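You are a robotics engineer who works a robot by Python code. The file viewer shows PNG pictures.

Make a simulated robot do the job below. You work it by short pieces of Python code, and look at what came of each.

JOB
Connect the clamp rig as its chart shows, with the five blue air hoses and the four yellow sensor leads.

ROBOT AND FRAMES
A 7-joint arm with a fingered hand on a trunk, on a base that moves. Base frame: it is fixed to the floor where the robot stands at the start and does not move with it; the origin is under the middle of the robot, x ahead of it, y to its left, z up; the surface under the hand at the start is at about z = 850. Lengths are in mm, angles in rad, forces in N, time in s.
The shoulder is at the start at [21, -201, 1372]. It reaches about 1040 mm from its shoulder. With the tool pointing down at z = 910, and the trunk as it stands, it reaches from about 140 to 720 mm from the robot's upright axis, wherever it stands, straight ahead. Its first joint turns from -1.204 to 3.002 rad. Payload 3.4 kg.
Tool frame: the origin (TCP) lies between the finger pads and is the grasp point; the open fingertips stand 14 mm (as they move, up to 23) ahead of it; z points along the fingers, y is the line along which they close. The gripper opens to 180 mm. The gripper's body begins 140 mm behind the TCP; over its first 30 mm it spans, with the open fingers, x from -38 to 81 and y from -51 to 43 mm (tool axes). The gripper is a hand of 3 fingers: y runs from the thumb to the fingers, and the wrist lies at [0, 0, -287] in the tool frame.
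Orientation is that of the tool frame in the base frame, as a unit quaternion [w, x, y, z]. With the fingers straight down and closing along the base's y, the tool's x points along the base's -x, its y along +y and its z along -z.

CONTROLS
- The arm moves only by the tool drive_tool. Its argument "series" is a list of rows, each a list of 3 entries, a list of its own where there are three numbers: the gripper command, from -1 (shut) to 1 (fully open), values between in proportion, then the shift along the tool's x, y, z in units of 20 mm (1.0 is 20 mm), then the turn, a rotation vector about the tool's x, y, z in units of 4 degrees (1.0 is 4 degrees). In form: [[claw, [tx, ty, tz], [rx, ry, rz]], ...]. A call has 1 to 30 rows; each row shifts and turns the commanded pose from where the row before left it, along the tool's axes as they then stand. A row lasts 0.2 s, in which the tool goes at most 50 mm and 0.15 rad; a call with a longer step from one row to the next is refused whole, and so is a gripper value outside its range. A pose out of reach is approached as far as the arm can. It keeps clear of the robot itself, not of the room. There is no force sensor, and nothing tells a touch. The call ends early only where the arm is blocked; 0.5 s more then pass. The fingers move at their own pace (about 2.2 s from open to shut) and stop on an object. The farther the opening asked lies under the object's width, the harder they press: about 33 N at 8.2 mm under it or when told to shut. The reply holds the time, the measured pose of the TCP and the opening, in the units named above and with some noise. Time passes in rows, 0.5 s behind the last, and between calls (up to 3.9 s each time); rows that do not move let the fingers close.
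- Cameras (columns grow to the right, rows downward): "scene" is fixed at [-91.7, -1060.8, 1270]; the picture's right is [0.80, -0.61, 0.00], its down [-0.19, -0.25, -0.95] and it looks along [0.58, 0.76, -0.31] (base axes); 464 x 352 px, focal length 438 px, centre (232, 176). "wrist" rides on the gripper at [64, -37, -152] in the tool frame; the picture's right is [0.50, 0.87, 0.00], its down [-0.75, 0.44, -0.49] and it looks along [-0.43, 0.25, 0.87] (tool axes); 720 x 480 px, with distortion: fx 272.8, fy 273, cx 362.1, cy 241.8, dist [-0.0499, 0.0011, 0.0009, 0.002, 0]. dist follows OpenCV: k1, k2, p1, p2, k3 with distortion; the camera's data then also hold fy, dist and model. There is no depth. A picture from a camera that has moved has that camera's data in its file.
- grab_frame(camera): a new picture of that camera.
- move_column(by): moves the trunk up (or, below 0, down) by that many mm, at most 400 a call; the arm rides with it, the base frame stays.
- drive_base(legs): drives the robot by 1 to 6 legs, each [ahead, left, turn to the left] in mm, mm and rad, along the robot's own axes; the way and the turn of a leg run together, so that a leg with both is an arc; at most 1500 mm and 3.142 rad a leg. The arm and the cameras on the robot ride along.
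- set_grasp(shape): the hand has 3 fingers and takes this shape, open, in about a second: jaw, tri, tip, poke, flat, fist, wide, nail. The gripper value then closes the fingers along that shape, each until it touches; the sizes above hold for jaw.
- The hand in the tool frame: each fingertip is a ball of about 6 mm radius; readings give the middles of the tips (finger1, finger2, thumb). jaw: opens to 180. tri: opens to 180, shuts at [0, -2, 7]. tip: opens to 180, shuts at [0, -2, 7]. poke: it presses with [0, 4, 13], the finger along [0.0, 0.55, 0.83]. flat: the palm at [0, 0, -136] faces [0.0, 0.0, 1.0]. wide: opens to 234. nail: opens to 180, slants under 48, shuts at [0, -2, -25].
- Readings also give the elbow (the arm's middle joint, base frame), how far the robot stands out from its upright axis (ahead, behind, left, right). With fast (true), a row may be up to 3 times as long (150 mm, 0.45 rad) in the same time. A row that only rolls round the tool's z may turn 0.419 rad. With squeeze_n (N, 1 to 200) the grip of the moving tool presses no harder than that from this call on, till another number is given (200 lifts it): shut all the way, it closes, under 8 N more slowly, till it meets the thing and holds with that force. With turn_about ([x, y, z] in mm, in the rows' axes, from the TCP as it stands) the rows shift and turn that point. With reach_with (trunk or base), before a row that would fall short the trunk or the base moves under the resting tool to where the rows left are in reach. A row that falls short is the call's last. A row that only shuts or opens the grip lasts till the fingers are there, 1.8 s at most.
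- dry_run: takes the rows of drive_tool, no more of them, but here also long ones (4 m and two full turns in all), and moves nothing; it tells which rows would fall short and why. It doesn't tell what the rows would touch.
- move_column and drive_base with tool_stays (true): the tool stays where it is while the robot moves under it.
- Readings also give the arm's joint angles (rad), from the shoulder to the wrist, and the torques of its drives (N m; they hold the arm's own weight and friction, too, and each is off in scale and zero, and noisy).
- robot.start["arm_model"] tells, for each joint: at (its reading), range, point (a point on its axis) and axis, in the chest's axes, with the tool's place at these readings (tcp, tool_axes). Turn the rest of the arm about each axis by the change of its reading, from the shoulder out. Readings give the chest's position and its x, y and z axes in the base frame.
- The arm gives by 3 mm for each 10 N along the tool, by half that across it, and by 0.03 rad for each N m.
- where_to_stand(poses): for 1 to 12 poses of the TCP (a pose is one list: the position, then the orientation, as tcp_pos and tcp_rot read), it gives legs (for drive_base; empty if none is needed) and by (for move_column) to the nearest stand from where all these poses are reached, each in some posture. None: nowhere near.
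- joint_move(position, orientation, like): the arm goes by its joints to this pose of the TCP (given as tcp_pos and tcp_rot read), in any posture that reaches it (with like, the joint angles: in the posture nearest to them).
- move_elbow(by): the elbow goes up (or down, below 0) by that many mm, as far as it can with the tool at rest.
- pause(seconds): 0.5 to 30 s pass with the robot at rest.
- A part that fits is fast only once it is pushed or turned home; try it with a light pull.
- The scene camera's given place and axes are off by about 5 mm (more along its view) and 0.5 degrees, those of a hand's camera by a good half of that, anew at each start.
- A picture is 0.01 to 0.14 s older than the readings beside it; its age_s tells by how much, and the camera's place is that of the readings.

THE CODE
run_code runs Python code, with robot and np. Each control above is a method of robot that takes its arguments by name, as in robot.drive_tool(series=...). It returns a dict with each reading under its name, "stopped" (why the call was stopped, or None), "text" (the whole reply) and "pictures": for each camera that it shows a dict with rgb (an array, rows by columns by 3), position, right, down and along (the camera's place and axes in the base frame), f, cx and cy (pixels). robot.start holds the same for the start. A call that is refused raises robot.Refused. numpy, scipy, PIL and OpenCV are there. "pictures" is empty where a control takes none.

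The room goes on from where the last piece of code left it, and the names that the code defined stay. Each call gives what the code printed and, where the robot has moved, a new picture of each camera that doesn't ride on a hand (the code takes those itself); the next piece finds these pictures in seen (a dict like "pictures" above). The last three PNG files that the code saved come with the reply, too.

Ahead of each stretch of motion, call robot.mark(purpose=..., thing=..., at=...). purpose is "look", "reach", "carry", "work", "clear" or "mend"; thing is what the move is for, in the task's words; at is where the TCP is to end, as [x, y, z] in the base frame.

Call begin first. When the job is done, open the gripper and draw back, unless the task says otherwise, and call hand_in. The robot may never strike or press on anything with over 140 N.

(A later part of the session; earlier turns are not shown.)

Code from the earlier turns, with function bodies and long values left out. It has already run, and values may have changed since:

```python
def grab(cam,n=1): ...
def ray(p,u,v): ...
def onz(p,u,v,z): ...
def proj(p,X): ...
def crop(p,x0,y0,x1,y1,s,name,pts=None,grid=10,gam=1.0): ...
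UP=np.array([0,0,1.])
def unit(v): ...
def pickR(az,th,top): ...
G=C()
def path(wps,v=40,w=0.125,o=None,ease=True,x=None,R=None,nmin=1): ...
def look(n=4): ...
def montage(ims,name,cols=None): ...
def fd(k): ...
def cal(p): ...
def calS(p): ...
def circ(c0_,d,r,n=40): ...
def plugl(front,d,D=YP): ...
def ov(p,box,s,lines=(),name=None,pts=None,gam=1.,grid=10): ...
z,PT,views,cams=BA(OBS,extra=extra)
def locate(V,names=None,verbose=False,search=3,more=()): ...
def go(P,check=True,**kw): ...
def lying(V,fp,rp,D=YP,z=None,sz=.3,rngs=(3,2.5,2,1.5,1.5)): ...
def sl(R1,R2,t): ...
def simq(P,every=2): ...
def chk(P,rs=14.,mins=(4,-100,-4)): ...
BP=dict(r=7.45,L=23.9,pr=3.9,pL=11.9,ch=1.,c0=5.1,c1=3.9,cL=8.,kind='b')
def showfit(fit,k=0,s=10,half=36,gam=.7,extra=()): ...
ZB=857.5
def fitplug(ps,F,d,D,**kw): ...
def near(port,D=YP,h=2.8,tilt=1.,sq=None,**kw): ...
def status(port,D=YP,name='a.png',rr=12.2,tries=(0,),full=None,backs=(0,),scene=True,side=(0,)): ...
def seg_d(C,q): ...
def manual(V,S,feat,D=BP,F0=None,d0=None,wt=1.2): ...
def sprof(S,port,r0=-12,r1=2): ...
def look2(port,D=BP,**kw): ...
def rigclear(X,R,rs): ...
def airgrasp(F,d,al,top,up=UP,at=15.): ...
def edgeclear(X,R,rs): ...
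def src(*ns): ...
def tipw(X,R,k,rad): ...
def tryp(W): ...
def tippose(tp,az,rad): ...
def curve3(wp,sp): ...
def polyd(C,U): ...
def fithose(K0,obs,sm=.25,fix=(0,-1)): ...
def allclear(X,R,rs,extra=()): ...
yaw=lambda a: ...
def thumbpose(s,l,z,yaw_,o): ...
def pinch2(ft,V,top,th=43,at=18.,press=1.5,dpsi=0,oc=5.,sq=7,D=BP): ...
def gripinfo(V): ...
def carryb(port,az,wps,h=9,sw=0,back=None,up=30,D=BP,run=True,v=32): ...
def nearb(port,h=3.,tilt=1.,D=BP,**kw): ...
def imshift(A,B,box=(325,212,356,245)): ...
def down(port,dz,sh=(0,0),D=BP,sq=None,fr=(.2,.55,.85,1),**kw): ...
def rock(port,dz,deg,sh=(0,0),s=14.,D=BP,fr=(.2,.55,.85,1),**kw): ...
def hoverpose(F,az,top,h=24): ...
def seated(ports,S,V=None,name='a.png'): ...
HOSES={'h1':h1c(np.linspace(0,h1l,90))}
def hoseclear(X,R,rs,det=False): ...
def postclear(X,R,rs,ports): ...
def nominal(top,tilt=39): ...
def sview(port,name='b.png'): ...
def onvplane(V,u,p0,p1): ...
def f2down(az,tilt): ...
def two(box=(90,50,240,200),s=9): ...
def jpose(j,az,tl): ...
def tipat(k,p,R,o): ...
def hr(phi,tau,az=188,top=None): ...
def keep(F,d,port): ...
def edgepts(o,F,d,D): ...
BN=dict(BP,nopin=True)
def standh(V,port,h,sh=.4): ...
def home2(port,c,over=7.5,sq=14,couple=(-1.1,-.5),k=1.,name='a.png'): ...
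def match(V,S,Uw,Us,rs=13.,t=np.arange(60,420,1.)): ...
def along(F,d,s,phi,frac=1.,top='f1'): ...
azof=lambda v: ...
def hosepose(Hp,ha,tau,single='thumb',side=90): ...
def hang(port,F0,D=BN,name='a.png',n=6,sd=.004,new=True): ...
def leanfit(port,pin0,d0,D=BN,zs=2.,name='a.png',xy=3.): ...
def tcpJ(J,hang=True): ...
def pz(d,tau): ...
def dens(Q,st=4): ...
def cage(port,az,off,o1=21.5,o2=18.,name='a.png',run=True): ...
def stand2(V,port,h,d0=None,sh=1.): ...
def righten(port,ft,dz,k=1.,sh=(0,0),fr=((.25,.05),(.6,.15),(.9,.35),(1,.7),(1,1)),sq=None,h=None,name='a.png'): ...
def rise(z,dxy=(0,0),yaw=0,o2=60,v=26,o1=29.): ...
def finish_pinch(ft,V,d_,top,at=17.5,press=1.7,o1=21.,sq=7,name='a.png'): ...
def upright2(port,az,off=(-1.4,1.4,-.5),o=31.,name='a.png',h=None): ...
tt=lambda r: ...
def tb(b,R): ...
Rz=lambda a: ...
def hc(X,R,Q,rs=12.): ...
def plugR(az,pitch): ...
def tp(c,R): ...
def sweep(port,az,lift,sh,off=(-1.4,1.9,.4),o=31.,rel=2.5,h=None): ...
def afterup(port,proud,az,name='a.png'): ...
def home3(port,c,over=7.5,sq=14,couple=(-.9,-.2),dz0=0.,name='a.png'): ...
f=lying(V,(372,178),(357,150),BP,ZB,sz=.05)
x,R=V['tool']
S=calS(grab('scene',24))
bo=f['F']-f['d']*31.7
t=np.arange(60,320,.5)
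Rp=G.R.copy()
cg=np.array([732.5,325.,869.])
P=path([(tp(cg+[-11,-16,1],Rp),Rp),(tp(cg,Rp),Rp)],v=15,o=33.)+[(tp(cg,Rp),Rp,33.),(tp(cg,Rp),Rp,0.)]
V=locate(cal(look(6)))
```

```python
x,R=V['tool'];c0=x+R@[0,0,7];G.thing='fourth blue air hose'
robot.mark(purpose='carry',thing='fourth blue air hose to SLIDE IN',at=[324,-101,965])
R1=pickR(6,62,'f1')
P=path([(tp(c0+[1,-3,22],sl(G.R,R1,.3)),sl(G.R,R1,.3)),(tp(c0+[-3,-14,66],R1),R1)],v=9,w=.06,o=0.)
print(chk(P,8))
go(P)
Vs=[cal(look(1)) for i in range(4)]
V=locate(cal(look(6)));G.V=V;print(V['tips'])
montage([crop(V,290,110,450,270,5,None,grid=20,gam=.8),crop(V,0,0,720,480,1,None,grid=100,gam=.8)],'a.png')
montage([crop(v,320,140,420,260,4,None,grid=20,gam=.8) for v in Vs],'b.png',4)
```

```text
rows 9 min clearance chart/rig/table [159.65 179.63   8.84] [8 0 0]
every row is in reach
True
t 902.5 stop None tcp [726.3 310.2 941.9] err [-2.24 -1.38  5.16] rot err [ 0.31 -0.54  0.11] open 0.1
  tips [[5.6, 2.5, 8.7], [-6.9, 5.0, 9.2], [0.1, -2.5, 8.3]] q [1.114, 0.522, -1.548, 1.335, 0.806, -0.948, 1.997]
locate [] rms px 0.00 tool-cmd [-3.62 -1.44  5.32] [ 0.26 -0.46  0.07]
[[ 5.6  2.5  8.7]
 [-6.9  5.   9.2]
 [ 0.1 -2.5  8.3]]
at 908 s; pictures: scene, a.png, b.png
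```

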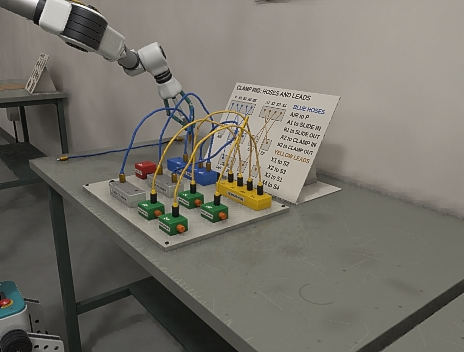

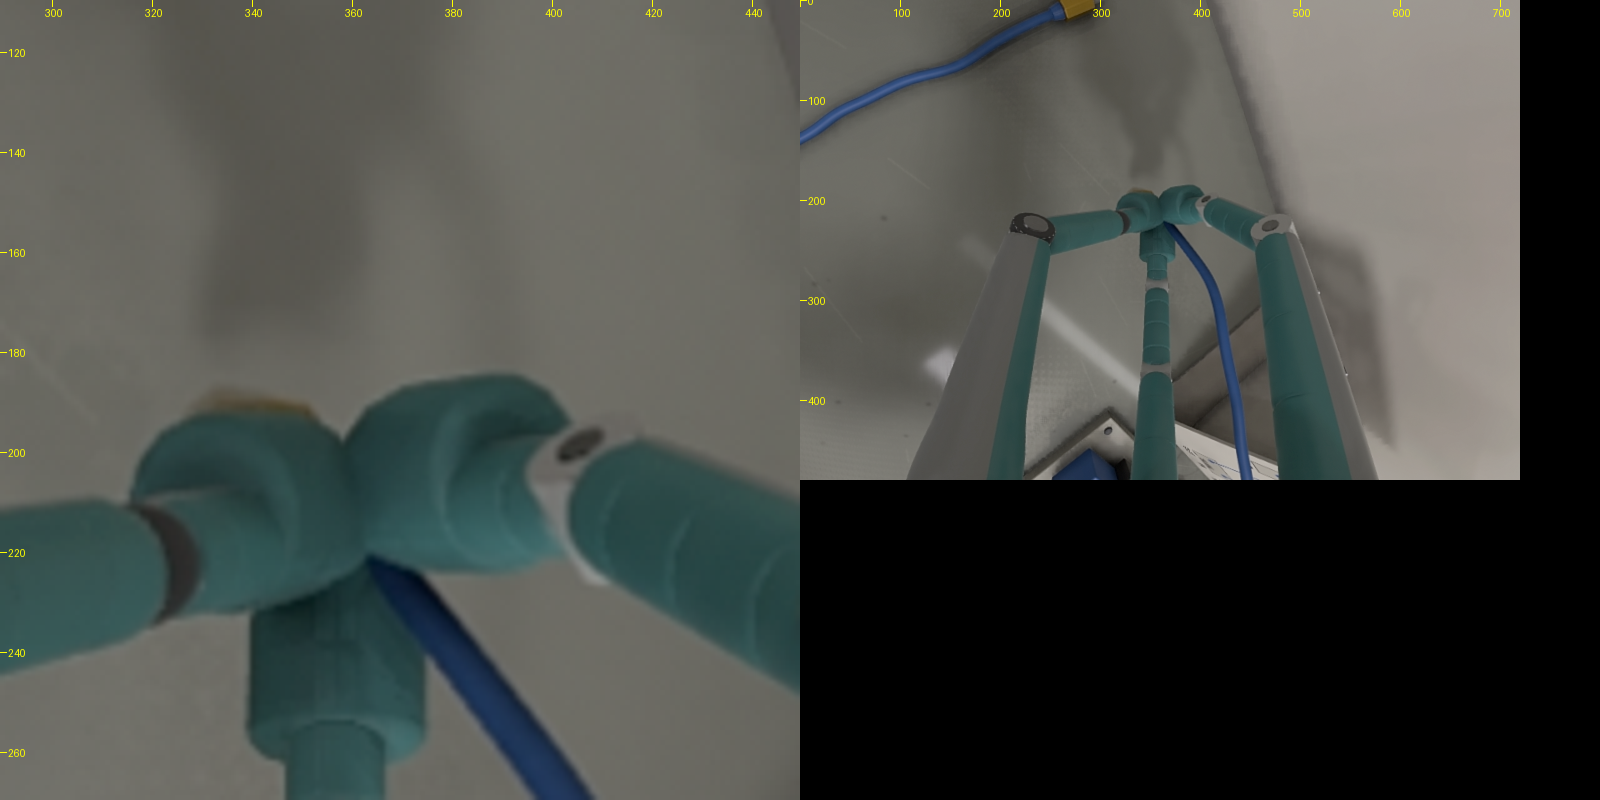

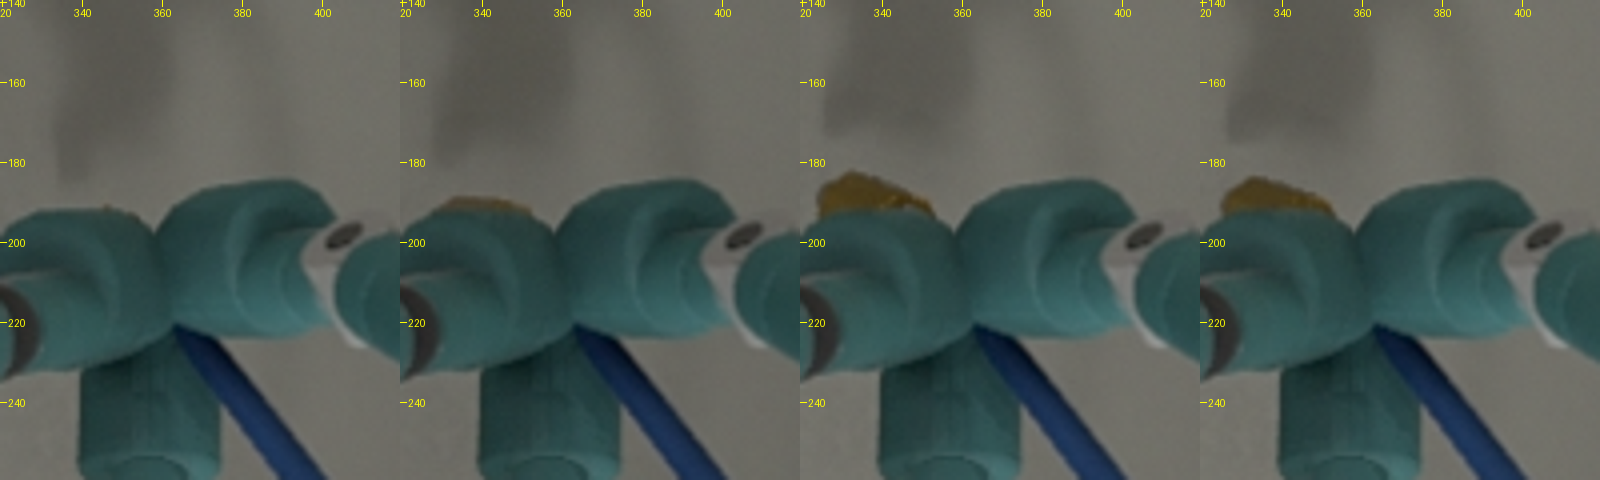

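```python
A=[cal(look(1)) for i in range(6)]
for i in range(14):look(1)
B=[cal(look(1)) for i in range(6)]
montage([crop(v,315,165,375,225,4,None,grid=20,gam=.7) for v in A+B],'b.png',6)
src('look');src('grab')
```

```text
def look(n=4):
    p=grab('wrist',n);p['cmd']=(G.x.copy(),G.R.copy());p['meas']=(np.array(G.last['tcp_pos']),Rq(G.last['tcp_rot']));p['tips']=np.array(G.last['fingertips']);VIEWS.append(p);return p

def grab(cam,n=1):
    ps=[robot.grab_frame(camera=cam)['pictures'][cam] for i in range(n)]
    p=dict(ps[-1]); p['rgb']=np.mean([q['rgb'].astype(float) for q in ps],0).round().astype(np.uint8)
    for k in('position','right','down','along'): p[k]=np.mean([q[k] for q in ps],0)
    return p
at 911 s; pictures: b.png
```

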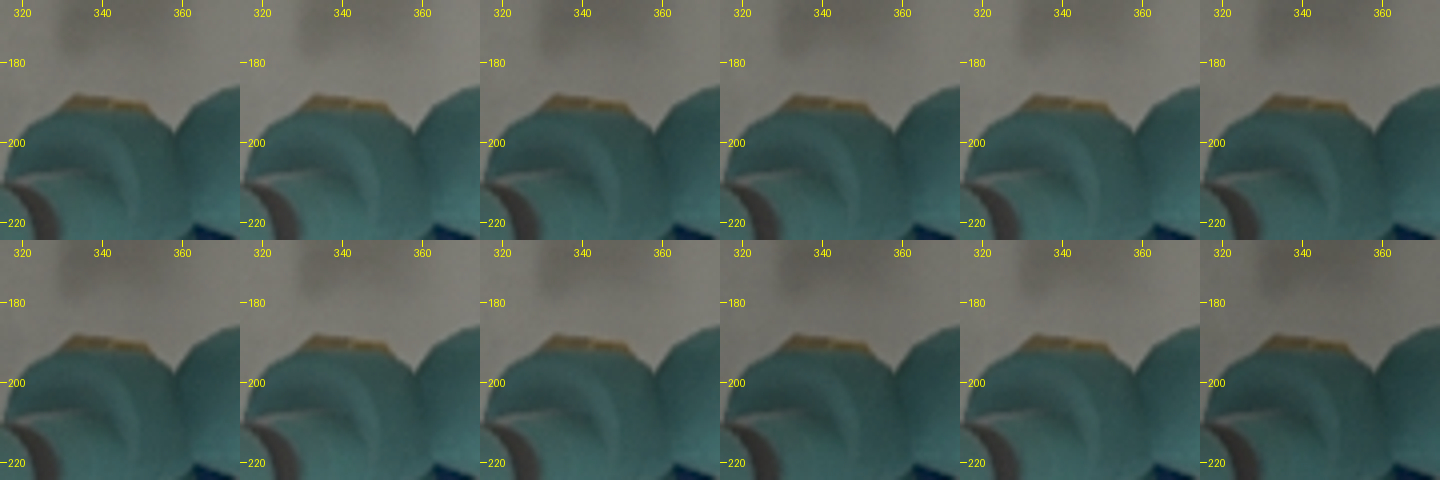

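```python
HOSES.pop('h4')
off=np.array([-1.5,0,1.5])
W=[((690,322,992),4,16),((565,335,1050),8,5),((425,285,1090),28,0),((325,160,1112),62,0),((292,30,1112),95,0),((303,-72,1078),118,0),((324,-101,1005),128,0)]
W=[(tp(c,hr(ph,ta,186,'f1')),hr(ph,ta,186,'f1')) for c,ph,ta in W]
P=path(W,v=32,w=.13,o=0.)
for x,R,o in P[::2]+P[-1:]:print(x.round(),round(np.linalg.norm(x-PT['A1']-UP*32)),{k:min(v) for k,v in hoseclear(x,R,7).items()},'plug',round(min(np.linalg.norm(HOSES['h3']-(x-UP*h),axis=1).min() for h in(20,40,65))))
print(chk(P,8));simq(P,4)
```

```text
[722. 314. 952.] 312 {'h1': 313, 'h2': 317, 'h3': 273, 'y3': 482} plug 346
[ 685.  323. 1001.] 310 {'h1': 328, 'h2': 334, 'h3': 284, 'y3': 491} plug 338
[ 631.  331. 1031.] 308 {'h1': 338, 'h2': 322, 'h3': 283, 'y3': 495} plug 330
[ 569.  335. 1054.] 312 {'h1': 349, 'h2': 314, 'h3': 284, 'y3': 497} plug 328
[ 509.  325. 1074.] 315 {'h1': 350, 'h2': 300, 'h3': 278, 'y3': 484} plug 323
[ 451.  299. 1089.] 315 {'h1': 345, 'h2': 280, 'h3': 267, 'y3': 456} plug 308
[ 402.  266. 1102.] 318 {'h1': 339, 'h2': 261, 'h3': 249, 'y3': 426} plug 292
[ 358.  217. 1112.] 318 {'h1': 327, 'h2': 234, 'h3': 214, 'y3': 385} plug 243
[ 327.  162. 1117.] 318 {'h1': 312, 'h2': 206, 'h3': 173, 'y3': 342} plug 193
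[ 307.  105. 1118.] 319 {'h1': 285, 'h2': 181, 'h3': 137, 'y3': 297} plug 146
[ 294.   46. 1118.] 324 {'h1': 257, 'h2': 163, 'h3': 108, 'y3': 251} plug 103
[ 296.  -19. 1109.] 325 {'h1': 223, 'h2': 146, 'h3': 85, 'y3': 196} plug 68
[ 305.  -73. 1082.] 320 {'h1': 184, 'h2': 133, 'h3': 74, 'y3': 140} plug 64
[ 320.  -98. 1028.] 296 {'h1': 132, 'h2': 110, 'h3': 63, 'y3': 87} plug 71
[ 326. -101. 1010.] 288 {'h1': 116, 'h2': 102, 'h3': 59, 'y3': 76} plug 73
rows 28 min clearance chart/rig/table [164.99 100.1   87.03] [ 0 27  0]
every row is in reach
True
0 [ 1.14  0.51 -1.54  1.32  0.89 -1.    1.95] 0.0 0.0 [ 301.  102. 1291.] [ 599.  301. 1211.]
4 [ 1.27  0.58 -1.48  1.58  1.18 -1.38  1.96] 0.0 0.0 [ 307.   78. 1339.] [ 579.  325. 1314.]
8 [ 1.33  0.75 -1.48  1.96  1.33 -1.54  1.98] 0.0 0.0 [ 278.   24. 1366.] [ 494.  322. 1360.]
12 [ 1.38  1.01 -1.5   2.3   1.43 -1.57  1.73] 0.0 0.0 [ 210.  -48. 1394.] [ 402.  267. 1389.]
16 [ 1.39  1.39 -1.49  2.49  1.47 -1.53  1.08] 0.7 0.1 [  81. -112. 1421.] [ 328.  161. 1405.]
20 [ 1.36  1.69 -1.48  2.44  1.49 -1.47  0.21] 0.0 0.0 [ -30. -125. 1443.] [ 294.   46. 1405.]
24 [ 1.3   1.75 -1.53  2.15  1.49 -1.36 -0.6 ] 0.0 0.0 [ -52. -124. 1448.] [ 305.  -73. 1370.]
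27 [ 1.21  1.65 -1.62  1.98  1.43 -1.19 -0.82] 0.0 0.0 [ -16. -125. 1435.] [ 325. -101. 1298.]
at 911 s; pictures: scene
```

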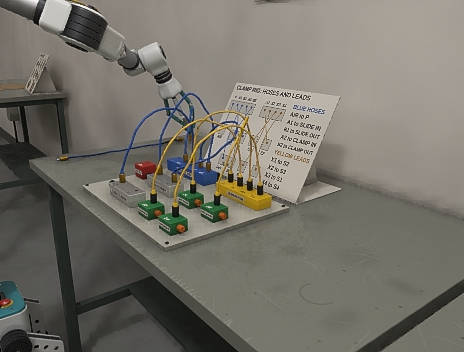

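```python
W=[((690,322,992),4,16),((565,332,1048),8,5),((432,280,1085),28,0),((340,155,1104),62,0),((298,30,1108),95,0),((304,-72,1078),118,0),((324,-101,1010),128,0)]
W=[(tp(c,hr(ph,ta,186,'f1')),hr(ph,ta,186,'f1')) for c,ph,ta in W]
P=path(W,v=31,w=.13,o=0.);assert chk(P,8)
go(P)
for i in range(10):look(1)
V,S=two(box=(90,70,230,210),s=9)
```

```text
rows 28 min clearance chart/rig/table [164.94 105.1   86.69] [ 0 27  0]
every row is in reach
t 917.5 stop None tcp [ 324.1 -100.1 1011.7] err [-1.4  0.9 -3.8] rot err [ 0.23 -0.63  0.21] open 0.1
  tips [[5.1, 4.2, 9.5], [-7.4, 2.8, 9.5], [0.1, -2.5, 8.3]] q [1.115, 1.667, -1.513, 2.025, 1.422, -1.187, -0.794]
at 921 s; pictures: scene, a.png, b.png
```

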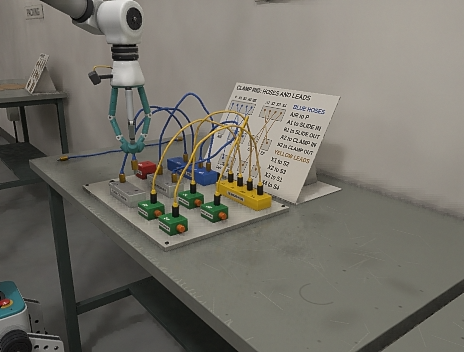

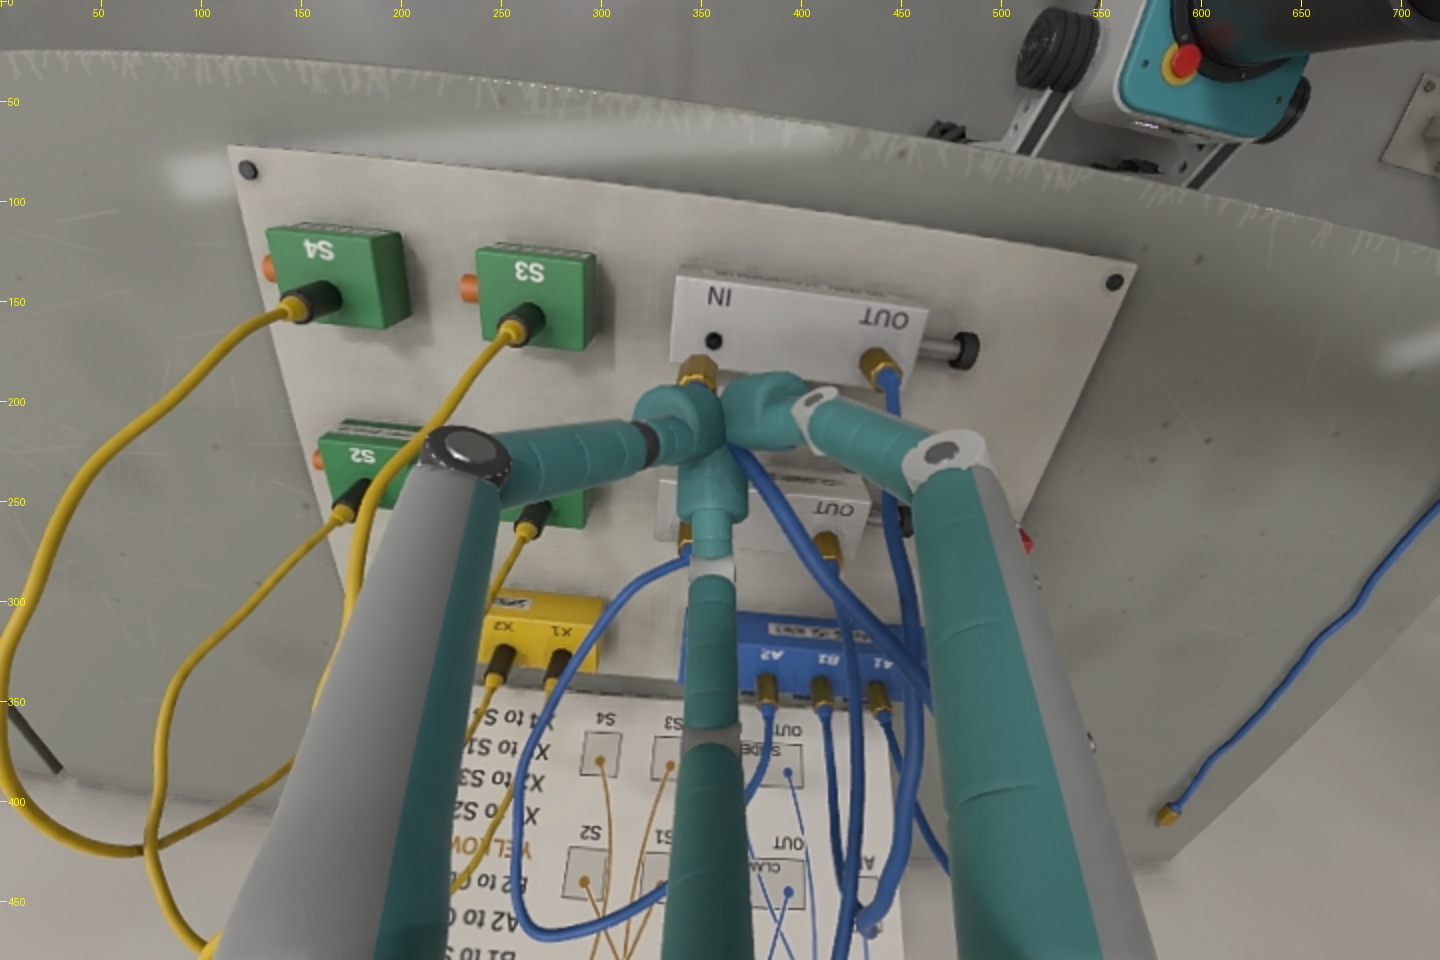

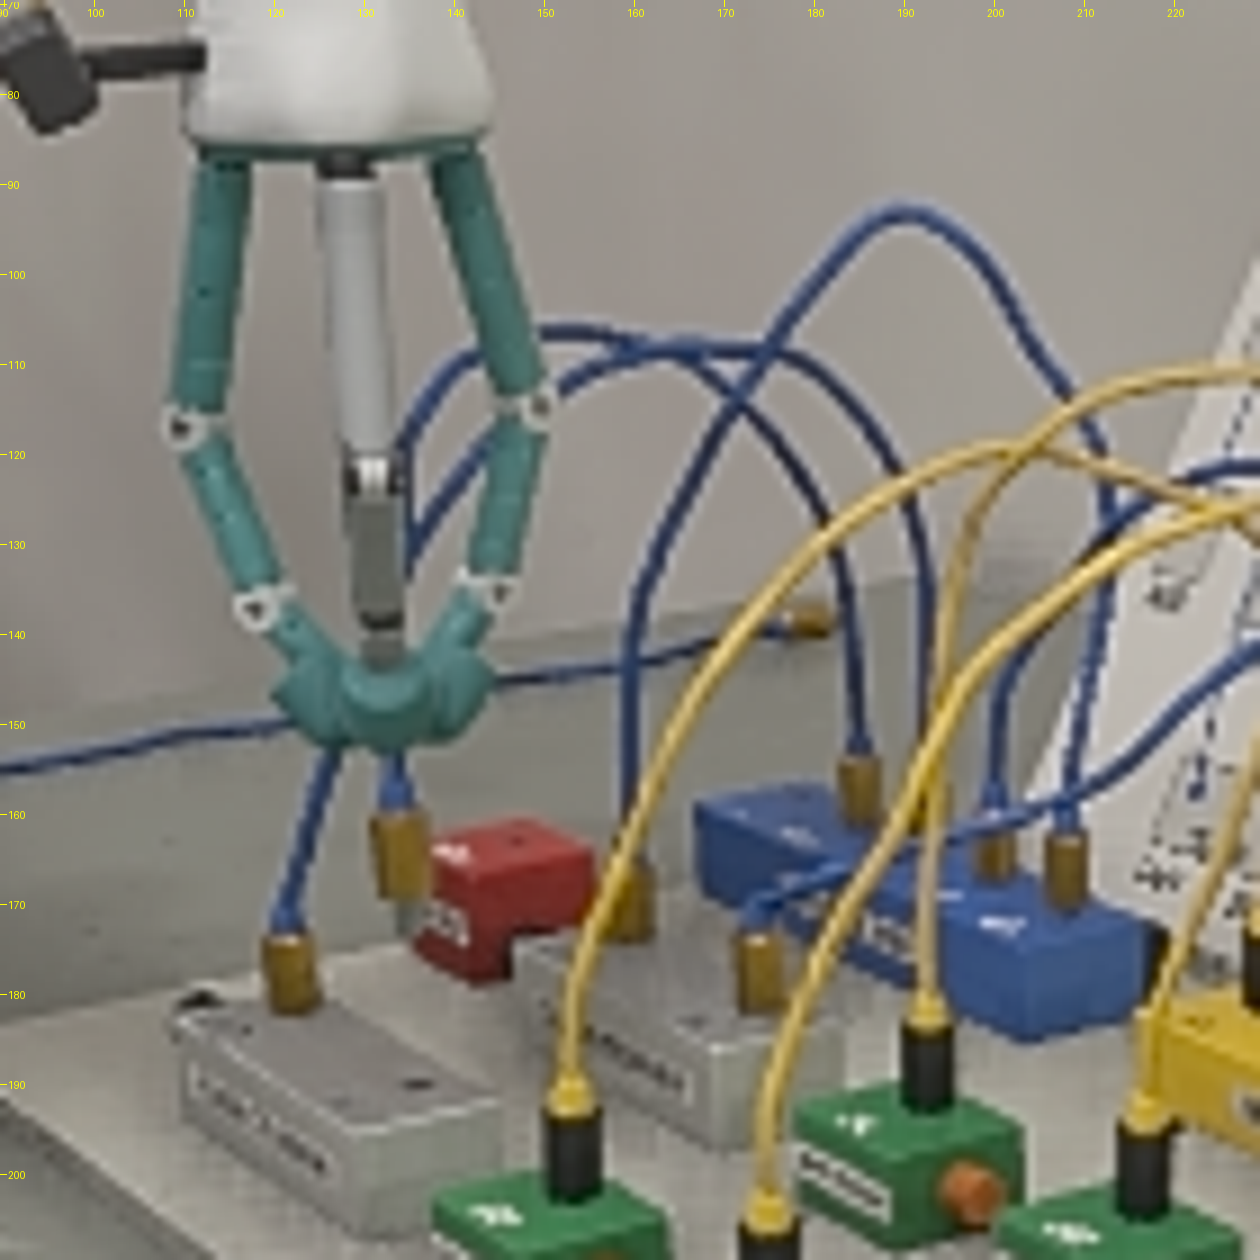

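```python
def hang(port,F0=None,name='a.png',dprior=.01):
    V=locate(cal(look(6)));S=calS(grab('scene',32));G.V,G.S=V,S;x,R=V['tool']
    F0=x+G.hf if F0 is None else F0
    ft=fitplug([V,S],F0,-UP,BP,prior=lambda F,d:d[:2]/dprior,rngs=(3,2.5,2,1.5,1.5))
    G.hf=ft['F']-x;G.pin=ft['F']+ft['d']*BP['pL'];G.ft=ft
    print('F-tcp',G.hf.round(1),'d',ft['d'].round(3),'pin-port',(G.pin-PT[port]).round(2),ft['n'],round(ft['rms'],2),'sd',ft['sd'])
    u=proj(S,(ft['F']+PT[port])/2)[0].round();w=proj(V,ft['F'])[0].round();L=plugl(ft['F'],ft['d'],BP)+[circ(PT[port],UP,4.3)]
    montage([ov(V,(w[0]-25,w[1]-25,w[0]+25,w[1]+25),14,L,gam=.7,grid=5),ov(S,(u[0]-14,u[1]-24,u[0]+14,u[1]+14),19,L,gam=.8,grid=2)],name);return ft
V=locate(G.V)
d1=ray(V,349,183);d2=ray(S,134.2,168.8)
p1=np.array(V['position']);p2=np.array(S['position']);t=np.linalg.lstsq(np.array([d1,-d2]).T,p2-p1,rcond=None)[0];print(p1+t[0]*d1,p2+t[1]*d2)
ft=hang('SI',p1+t[0]*d1)
```

```text
locate ['SI'] rms px 0.04 tool-cmd [-2.18  1.27 -2.2 ] [ 0.2  -0.73  0.16]
[ 319.42 -107.02  953.99] [ 321.3  -107.63  954.6 ]
locate ['SI'] rms px 0.04 tool-cmd [-2.18  1.27 -2.2 ] [ 0.2  -0.73  0.16]
F-tcp [ -1.9  -7.2 -58.9] d [-0.02 -0.   -1.  ] pin-port [-3.09 -6.02 45.19] [50, 101] 0.5 sd [0.11 0.12 0.22 0.01 0.01]
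at 921 s; pictures: a.png
```

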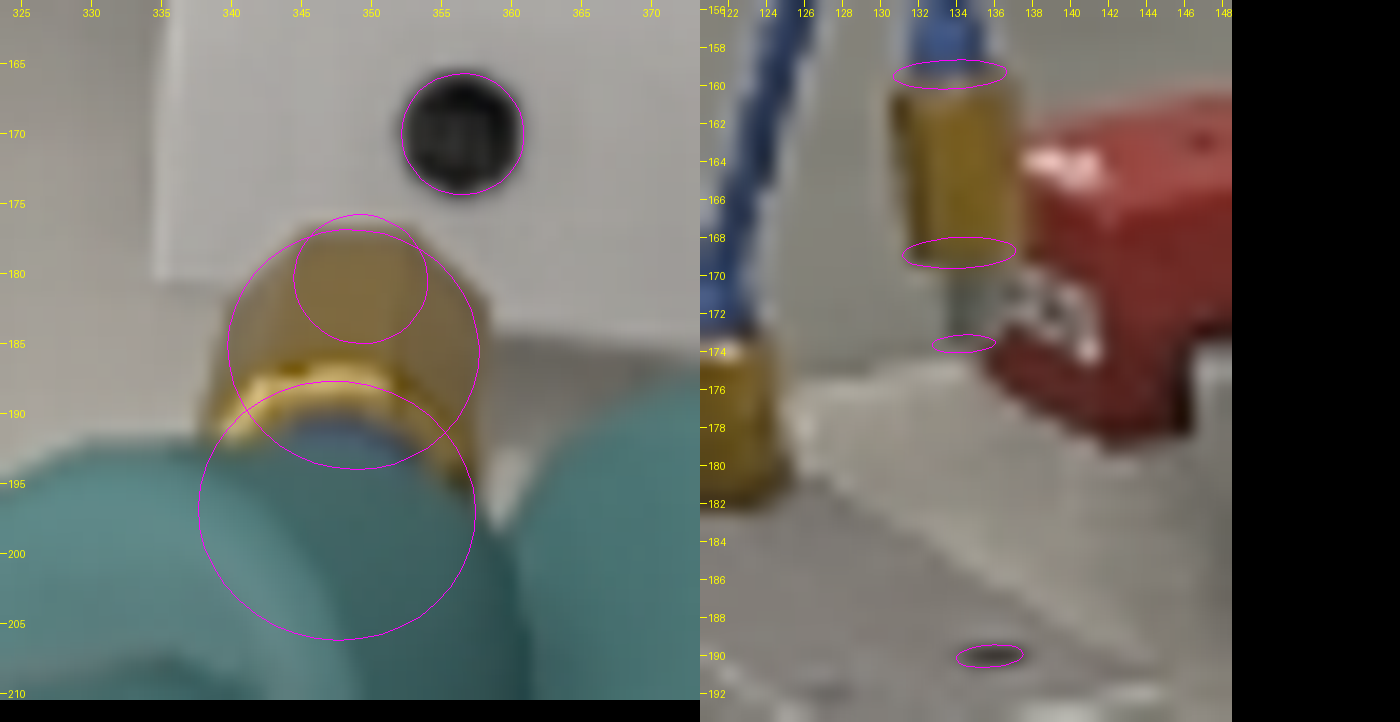

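```python
d=PT['SI']+UP*5.-G.pin-[0.6,0,0]*np.array(1)
robot.mark(purpose='work',thing='fourth blue air hose into SLIDE IN',at=(G.x+d-UP*10).tolist())
X0=G.x.copy();go([(X0+d*[a,a,b],G.R,0.) for a,b in((.12,.08),(.38,.28),(.66,.52),(.88,.75),(.98,.92),(1,1))])
for i in range(8):look(1)
ft=hang('SI')
```

```text
t 922.9 stop None tcp [326.  -94.3 973.4] err [-1.99  0.68 -1.91] rot err [ 0.36 -0.54  0.21] open 0.1
  tips [[5.1, 4.2, 9.5], [-7.4, 2.8, 9.5], [0.1, -2.5, 8.3]] q [1.058, 1.62, -1.555, 1.99, 1.37, -1.1, -0.763]
locate [] rms px 0.00 tool-cmd [ 0.61  0.17 -2.78] [ 0.21 -0.84  0.15]
F-tcp [ -4.5  -6.7 -56.2] d [ 0. -0. -1.] pin-port [-0.11 -0.56  7.12] [34, 98] 0.44 sd [0.13 0.12 0.2  0.01 0.01]
at 923 s; pictures: scene, a.png
```

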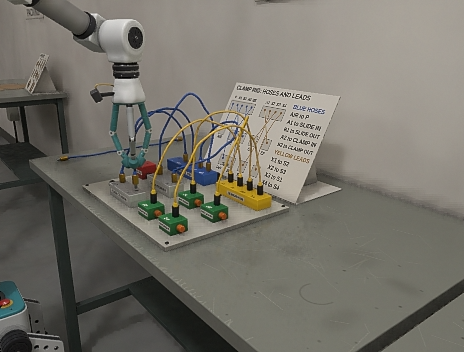

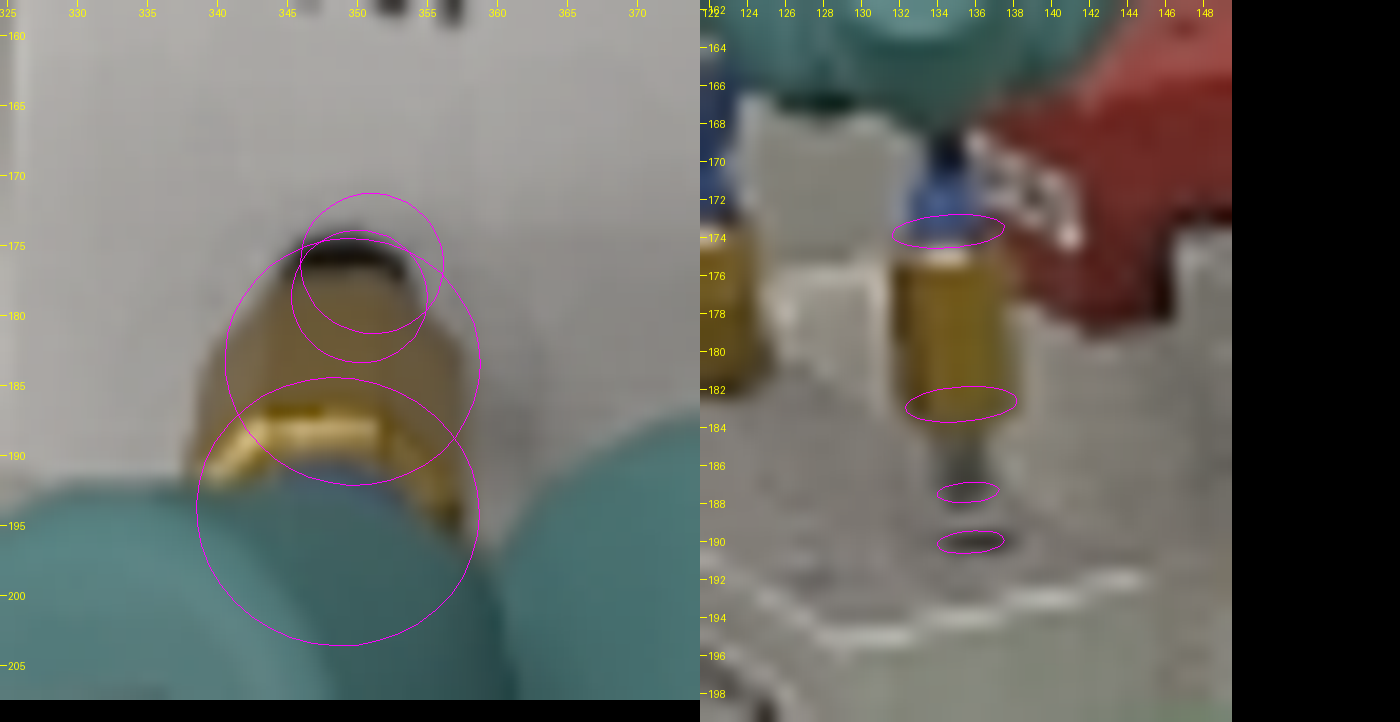

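```python
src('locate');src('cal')
V=cal(look(16));S=calS(grab('scene',64));G.V,G.S=V,S
montage([crop(V,333,165,367,200,20,None,grid=2,gam=.7),crop(S,126,168,146,196,25,None,grid=2,gam=.8)],'a.png')
print(V['tool'][0]-G.x,proj(V,PT['SI']),proj(S,PT['SI']))
```

```text
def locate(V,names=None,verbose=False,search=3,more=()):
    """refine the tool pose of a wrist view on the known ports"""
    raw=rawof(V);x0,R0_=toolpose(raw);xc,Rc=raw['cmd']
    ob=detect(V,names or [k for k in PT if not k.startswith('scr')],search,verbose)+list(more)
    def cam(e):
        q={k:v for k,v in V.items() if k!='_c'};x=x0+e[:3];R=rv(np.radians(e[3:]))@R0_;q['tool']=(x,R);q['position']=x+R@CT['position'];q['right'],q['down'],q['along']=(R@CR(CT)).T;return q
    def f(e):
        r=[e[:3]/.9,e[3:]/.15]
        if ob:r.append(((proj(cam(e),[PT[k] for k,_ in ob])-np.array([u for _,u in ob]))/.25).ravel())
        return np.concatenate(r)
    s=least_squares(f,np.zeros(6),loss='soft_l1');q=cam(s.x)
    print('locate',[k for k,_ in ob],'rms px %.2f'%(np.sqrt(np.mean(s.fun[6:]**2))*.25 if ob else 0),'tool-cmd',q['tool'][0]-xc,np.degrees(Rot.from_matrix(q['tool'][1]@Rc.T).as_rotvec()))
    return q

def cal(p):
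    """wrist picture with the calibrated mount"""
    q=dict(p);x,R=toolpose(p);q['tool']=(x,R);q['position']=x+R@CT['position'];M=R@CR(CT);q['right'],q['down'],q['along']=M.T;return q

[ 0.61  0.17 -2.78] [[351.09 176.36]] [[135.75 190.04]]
at 923 s; pictures: a.png
```

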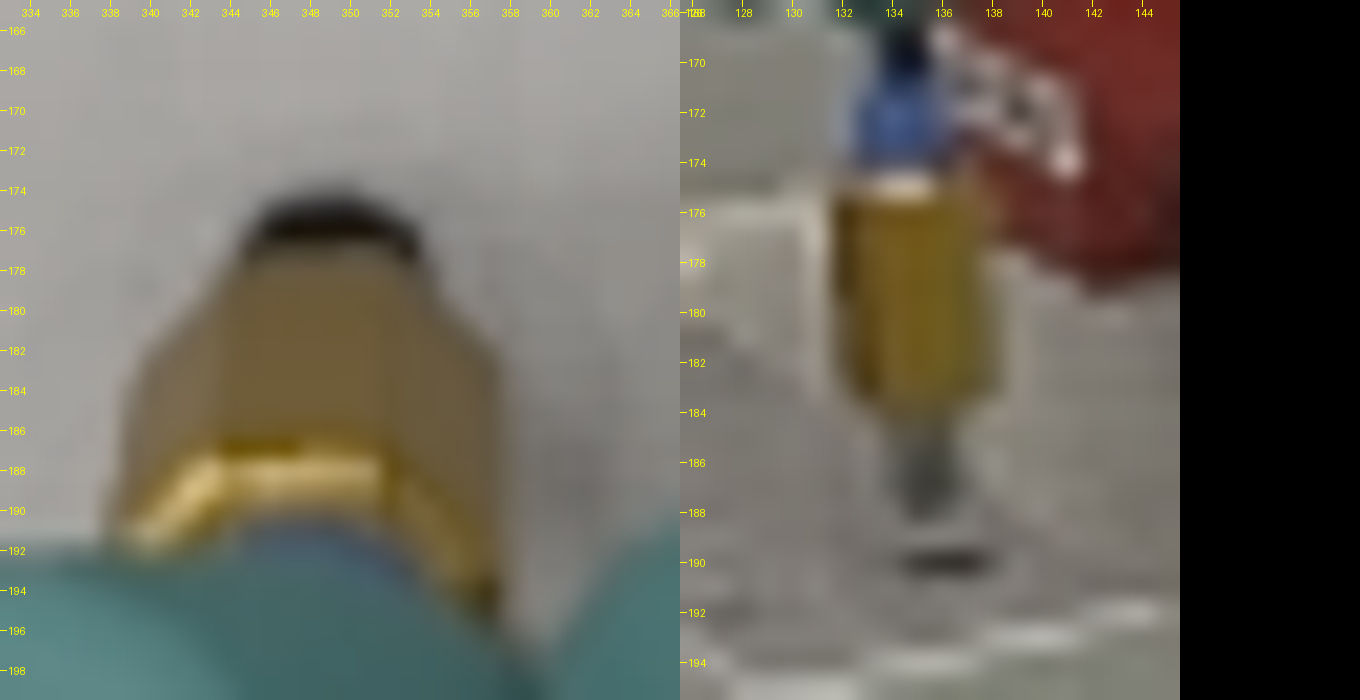

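```python
V=locate(V,more=[('SI',np.array([349.0,179.3]))]);G.V=V;x,R=V['tool']
def hang2(V,S,port,F0,dprior=.01,name='a.png'):
    x,R=V['tool']
    ft=fitplug([V,S],F0,-UP,BN,prior=lambda F,d:d[:2]/dprior,rngs=(2,2,1.5,1.5,1.25))
    G.hf=ft['F']-x;G.pin=ft['F']+ft['d']*BP['pL'];G.ft=ft
    print('F-tcp',G.hf.round(1),'d',ft['d'].round(3),'pin-port',(G.pin-PT[port]).round(2),ft['n'],round(ft['rms'],2),'sd',ft['sd'])
    u=proj(S,(ft['F']+PT[port])/2)[0].round();w=proj(V,ft['F'])[0].round();L=plugl(ft['F'],ft['d'],BP)+[circ(PT[port],UP,4.3)]
    montage([ov(V,(w[0]-18,w[1]-18,w[0]+18,w[1]+18),19,L,gam=.7,grid=5),ov(S,(u[0]-10,u[1]-19,u[0]+10,u[1]+9),25,L,gam=.8,grid=2)],name);return ft
ft=hang2(V,S,'SI',x+[-1.9,-7.2,-60.5])
```

```text
locate ['SI'] rms px 0.05 tool-cmd [-1.98  1.51 -3.06] [ 0.24 -0.81  0.14]
F-tcp [ -2.1  -7.3 -56.4] d [-0. -0. -1.] pin-port [-0.37  0.14  6.68] [41, 70] 0.3 sd [0.14 0.11 0.22 0.01 0.01]
at 923 s; pictures: a.png
```

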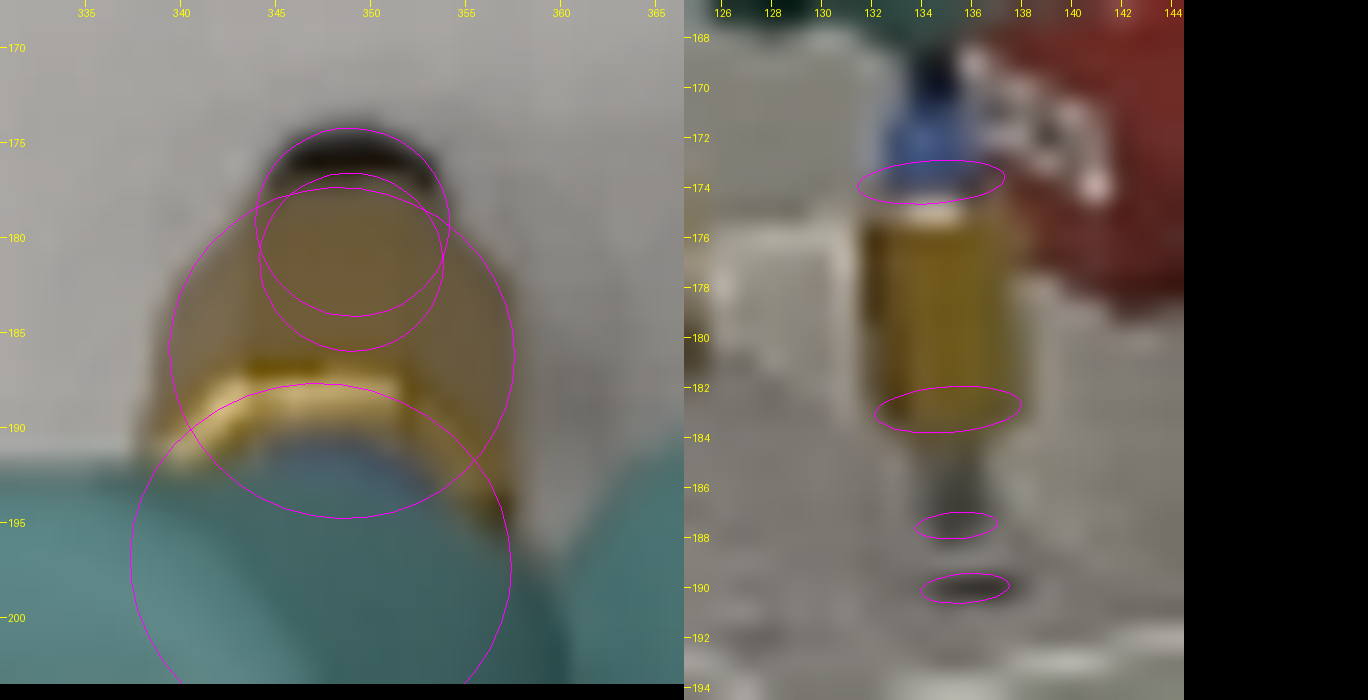

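```python
X0=G.x.copy();d=np.array([.9,-.2,-10.]);V0=V
go([(X0+d*[a,a,b],G.R,0.) for a,b in((.5,.12),(1,.35),(1,.6),(1,.85),(1,1))])
V=cal(look(12));S=calS(grab('scene',48));G.V,G.S=V,S
montage([crop(V,333,165,367,200,20,None,grid=2,gam=.7),crop(S,126,168,146,196,25,None,grid=2,gam=.8)],'a.png')
```

```text
t 924.4 stop None tcp [327.8 -93.9 964.3] err [-1.09  1.28 -1.01] rot err [ 0.23 -0.63  0.21] open 0.1
  tips [[5.1, 4.2, 9.5], [-7.4, 2.8, 9.5], [0.1, -2.5, 8.3]] q [1.047, 1.606, -1.562, 1.976, 1.361, -1.082, -0.761]
at 924 s; pictures: scene, a.png
```

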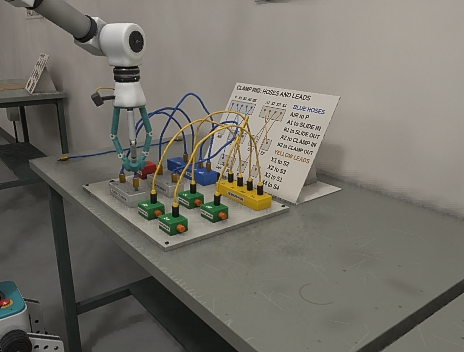

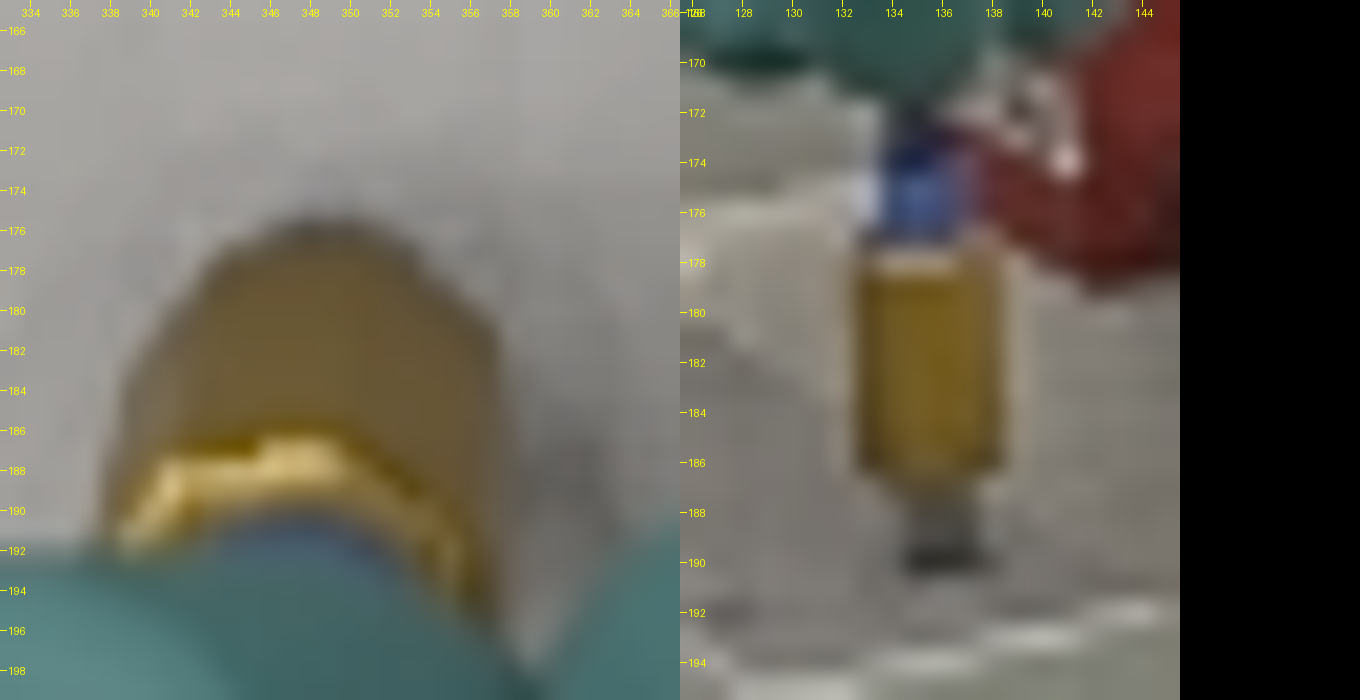

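```python
X0=G.x.copy();d=np.array([.4,0,-4.5]);V0=V;S0=S
go([(X0+d*[a,a,b],G.R,0.) for a,b in((.5,.3),(1,.65),(1,.9),(1,1))])
V=cal(look(12));S=calS(grab('scene',48));G.V,G.S=V,S
montage([crop(V,333,165,367,200,20,None,grid=2,gam=.7),crop(S,126,168,146,196,25,None,grid=2,gam=.8)],'a.png');print(V['tool'][0]-V0['tool'][0])
crop(V,0,0,720,480,2,'b.png',grid=50,gam=.8)
```

```text
t 925.3 stop None tcp [329.4 -93.9 960.2] err [ 0.11  1.28 -0.61] rot err [ 0.23 -0.63  0.21] open 0.1
  tips [[5.1, 4.2, 9.5], [-7.4, 2.8, 9.5], [0.4, -2.8, 6.9]] q [1.04, 1.597, -1.566, 1.965, 1.356, -1.072, -0.759]
[ 1.65 -1.15 -5.4 ]
at 925 s; pictures: scene, a.png, b.png
```

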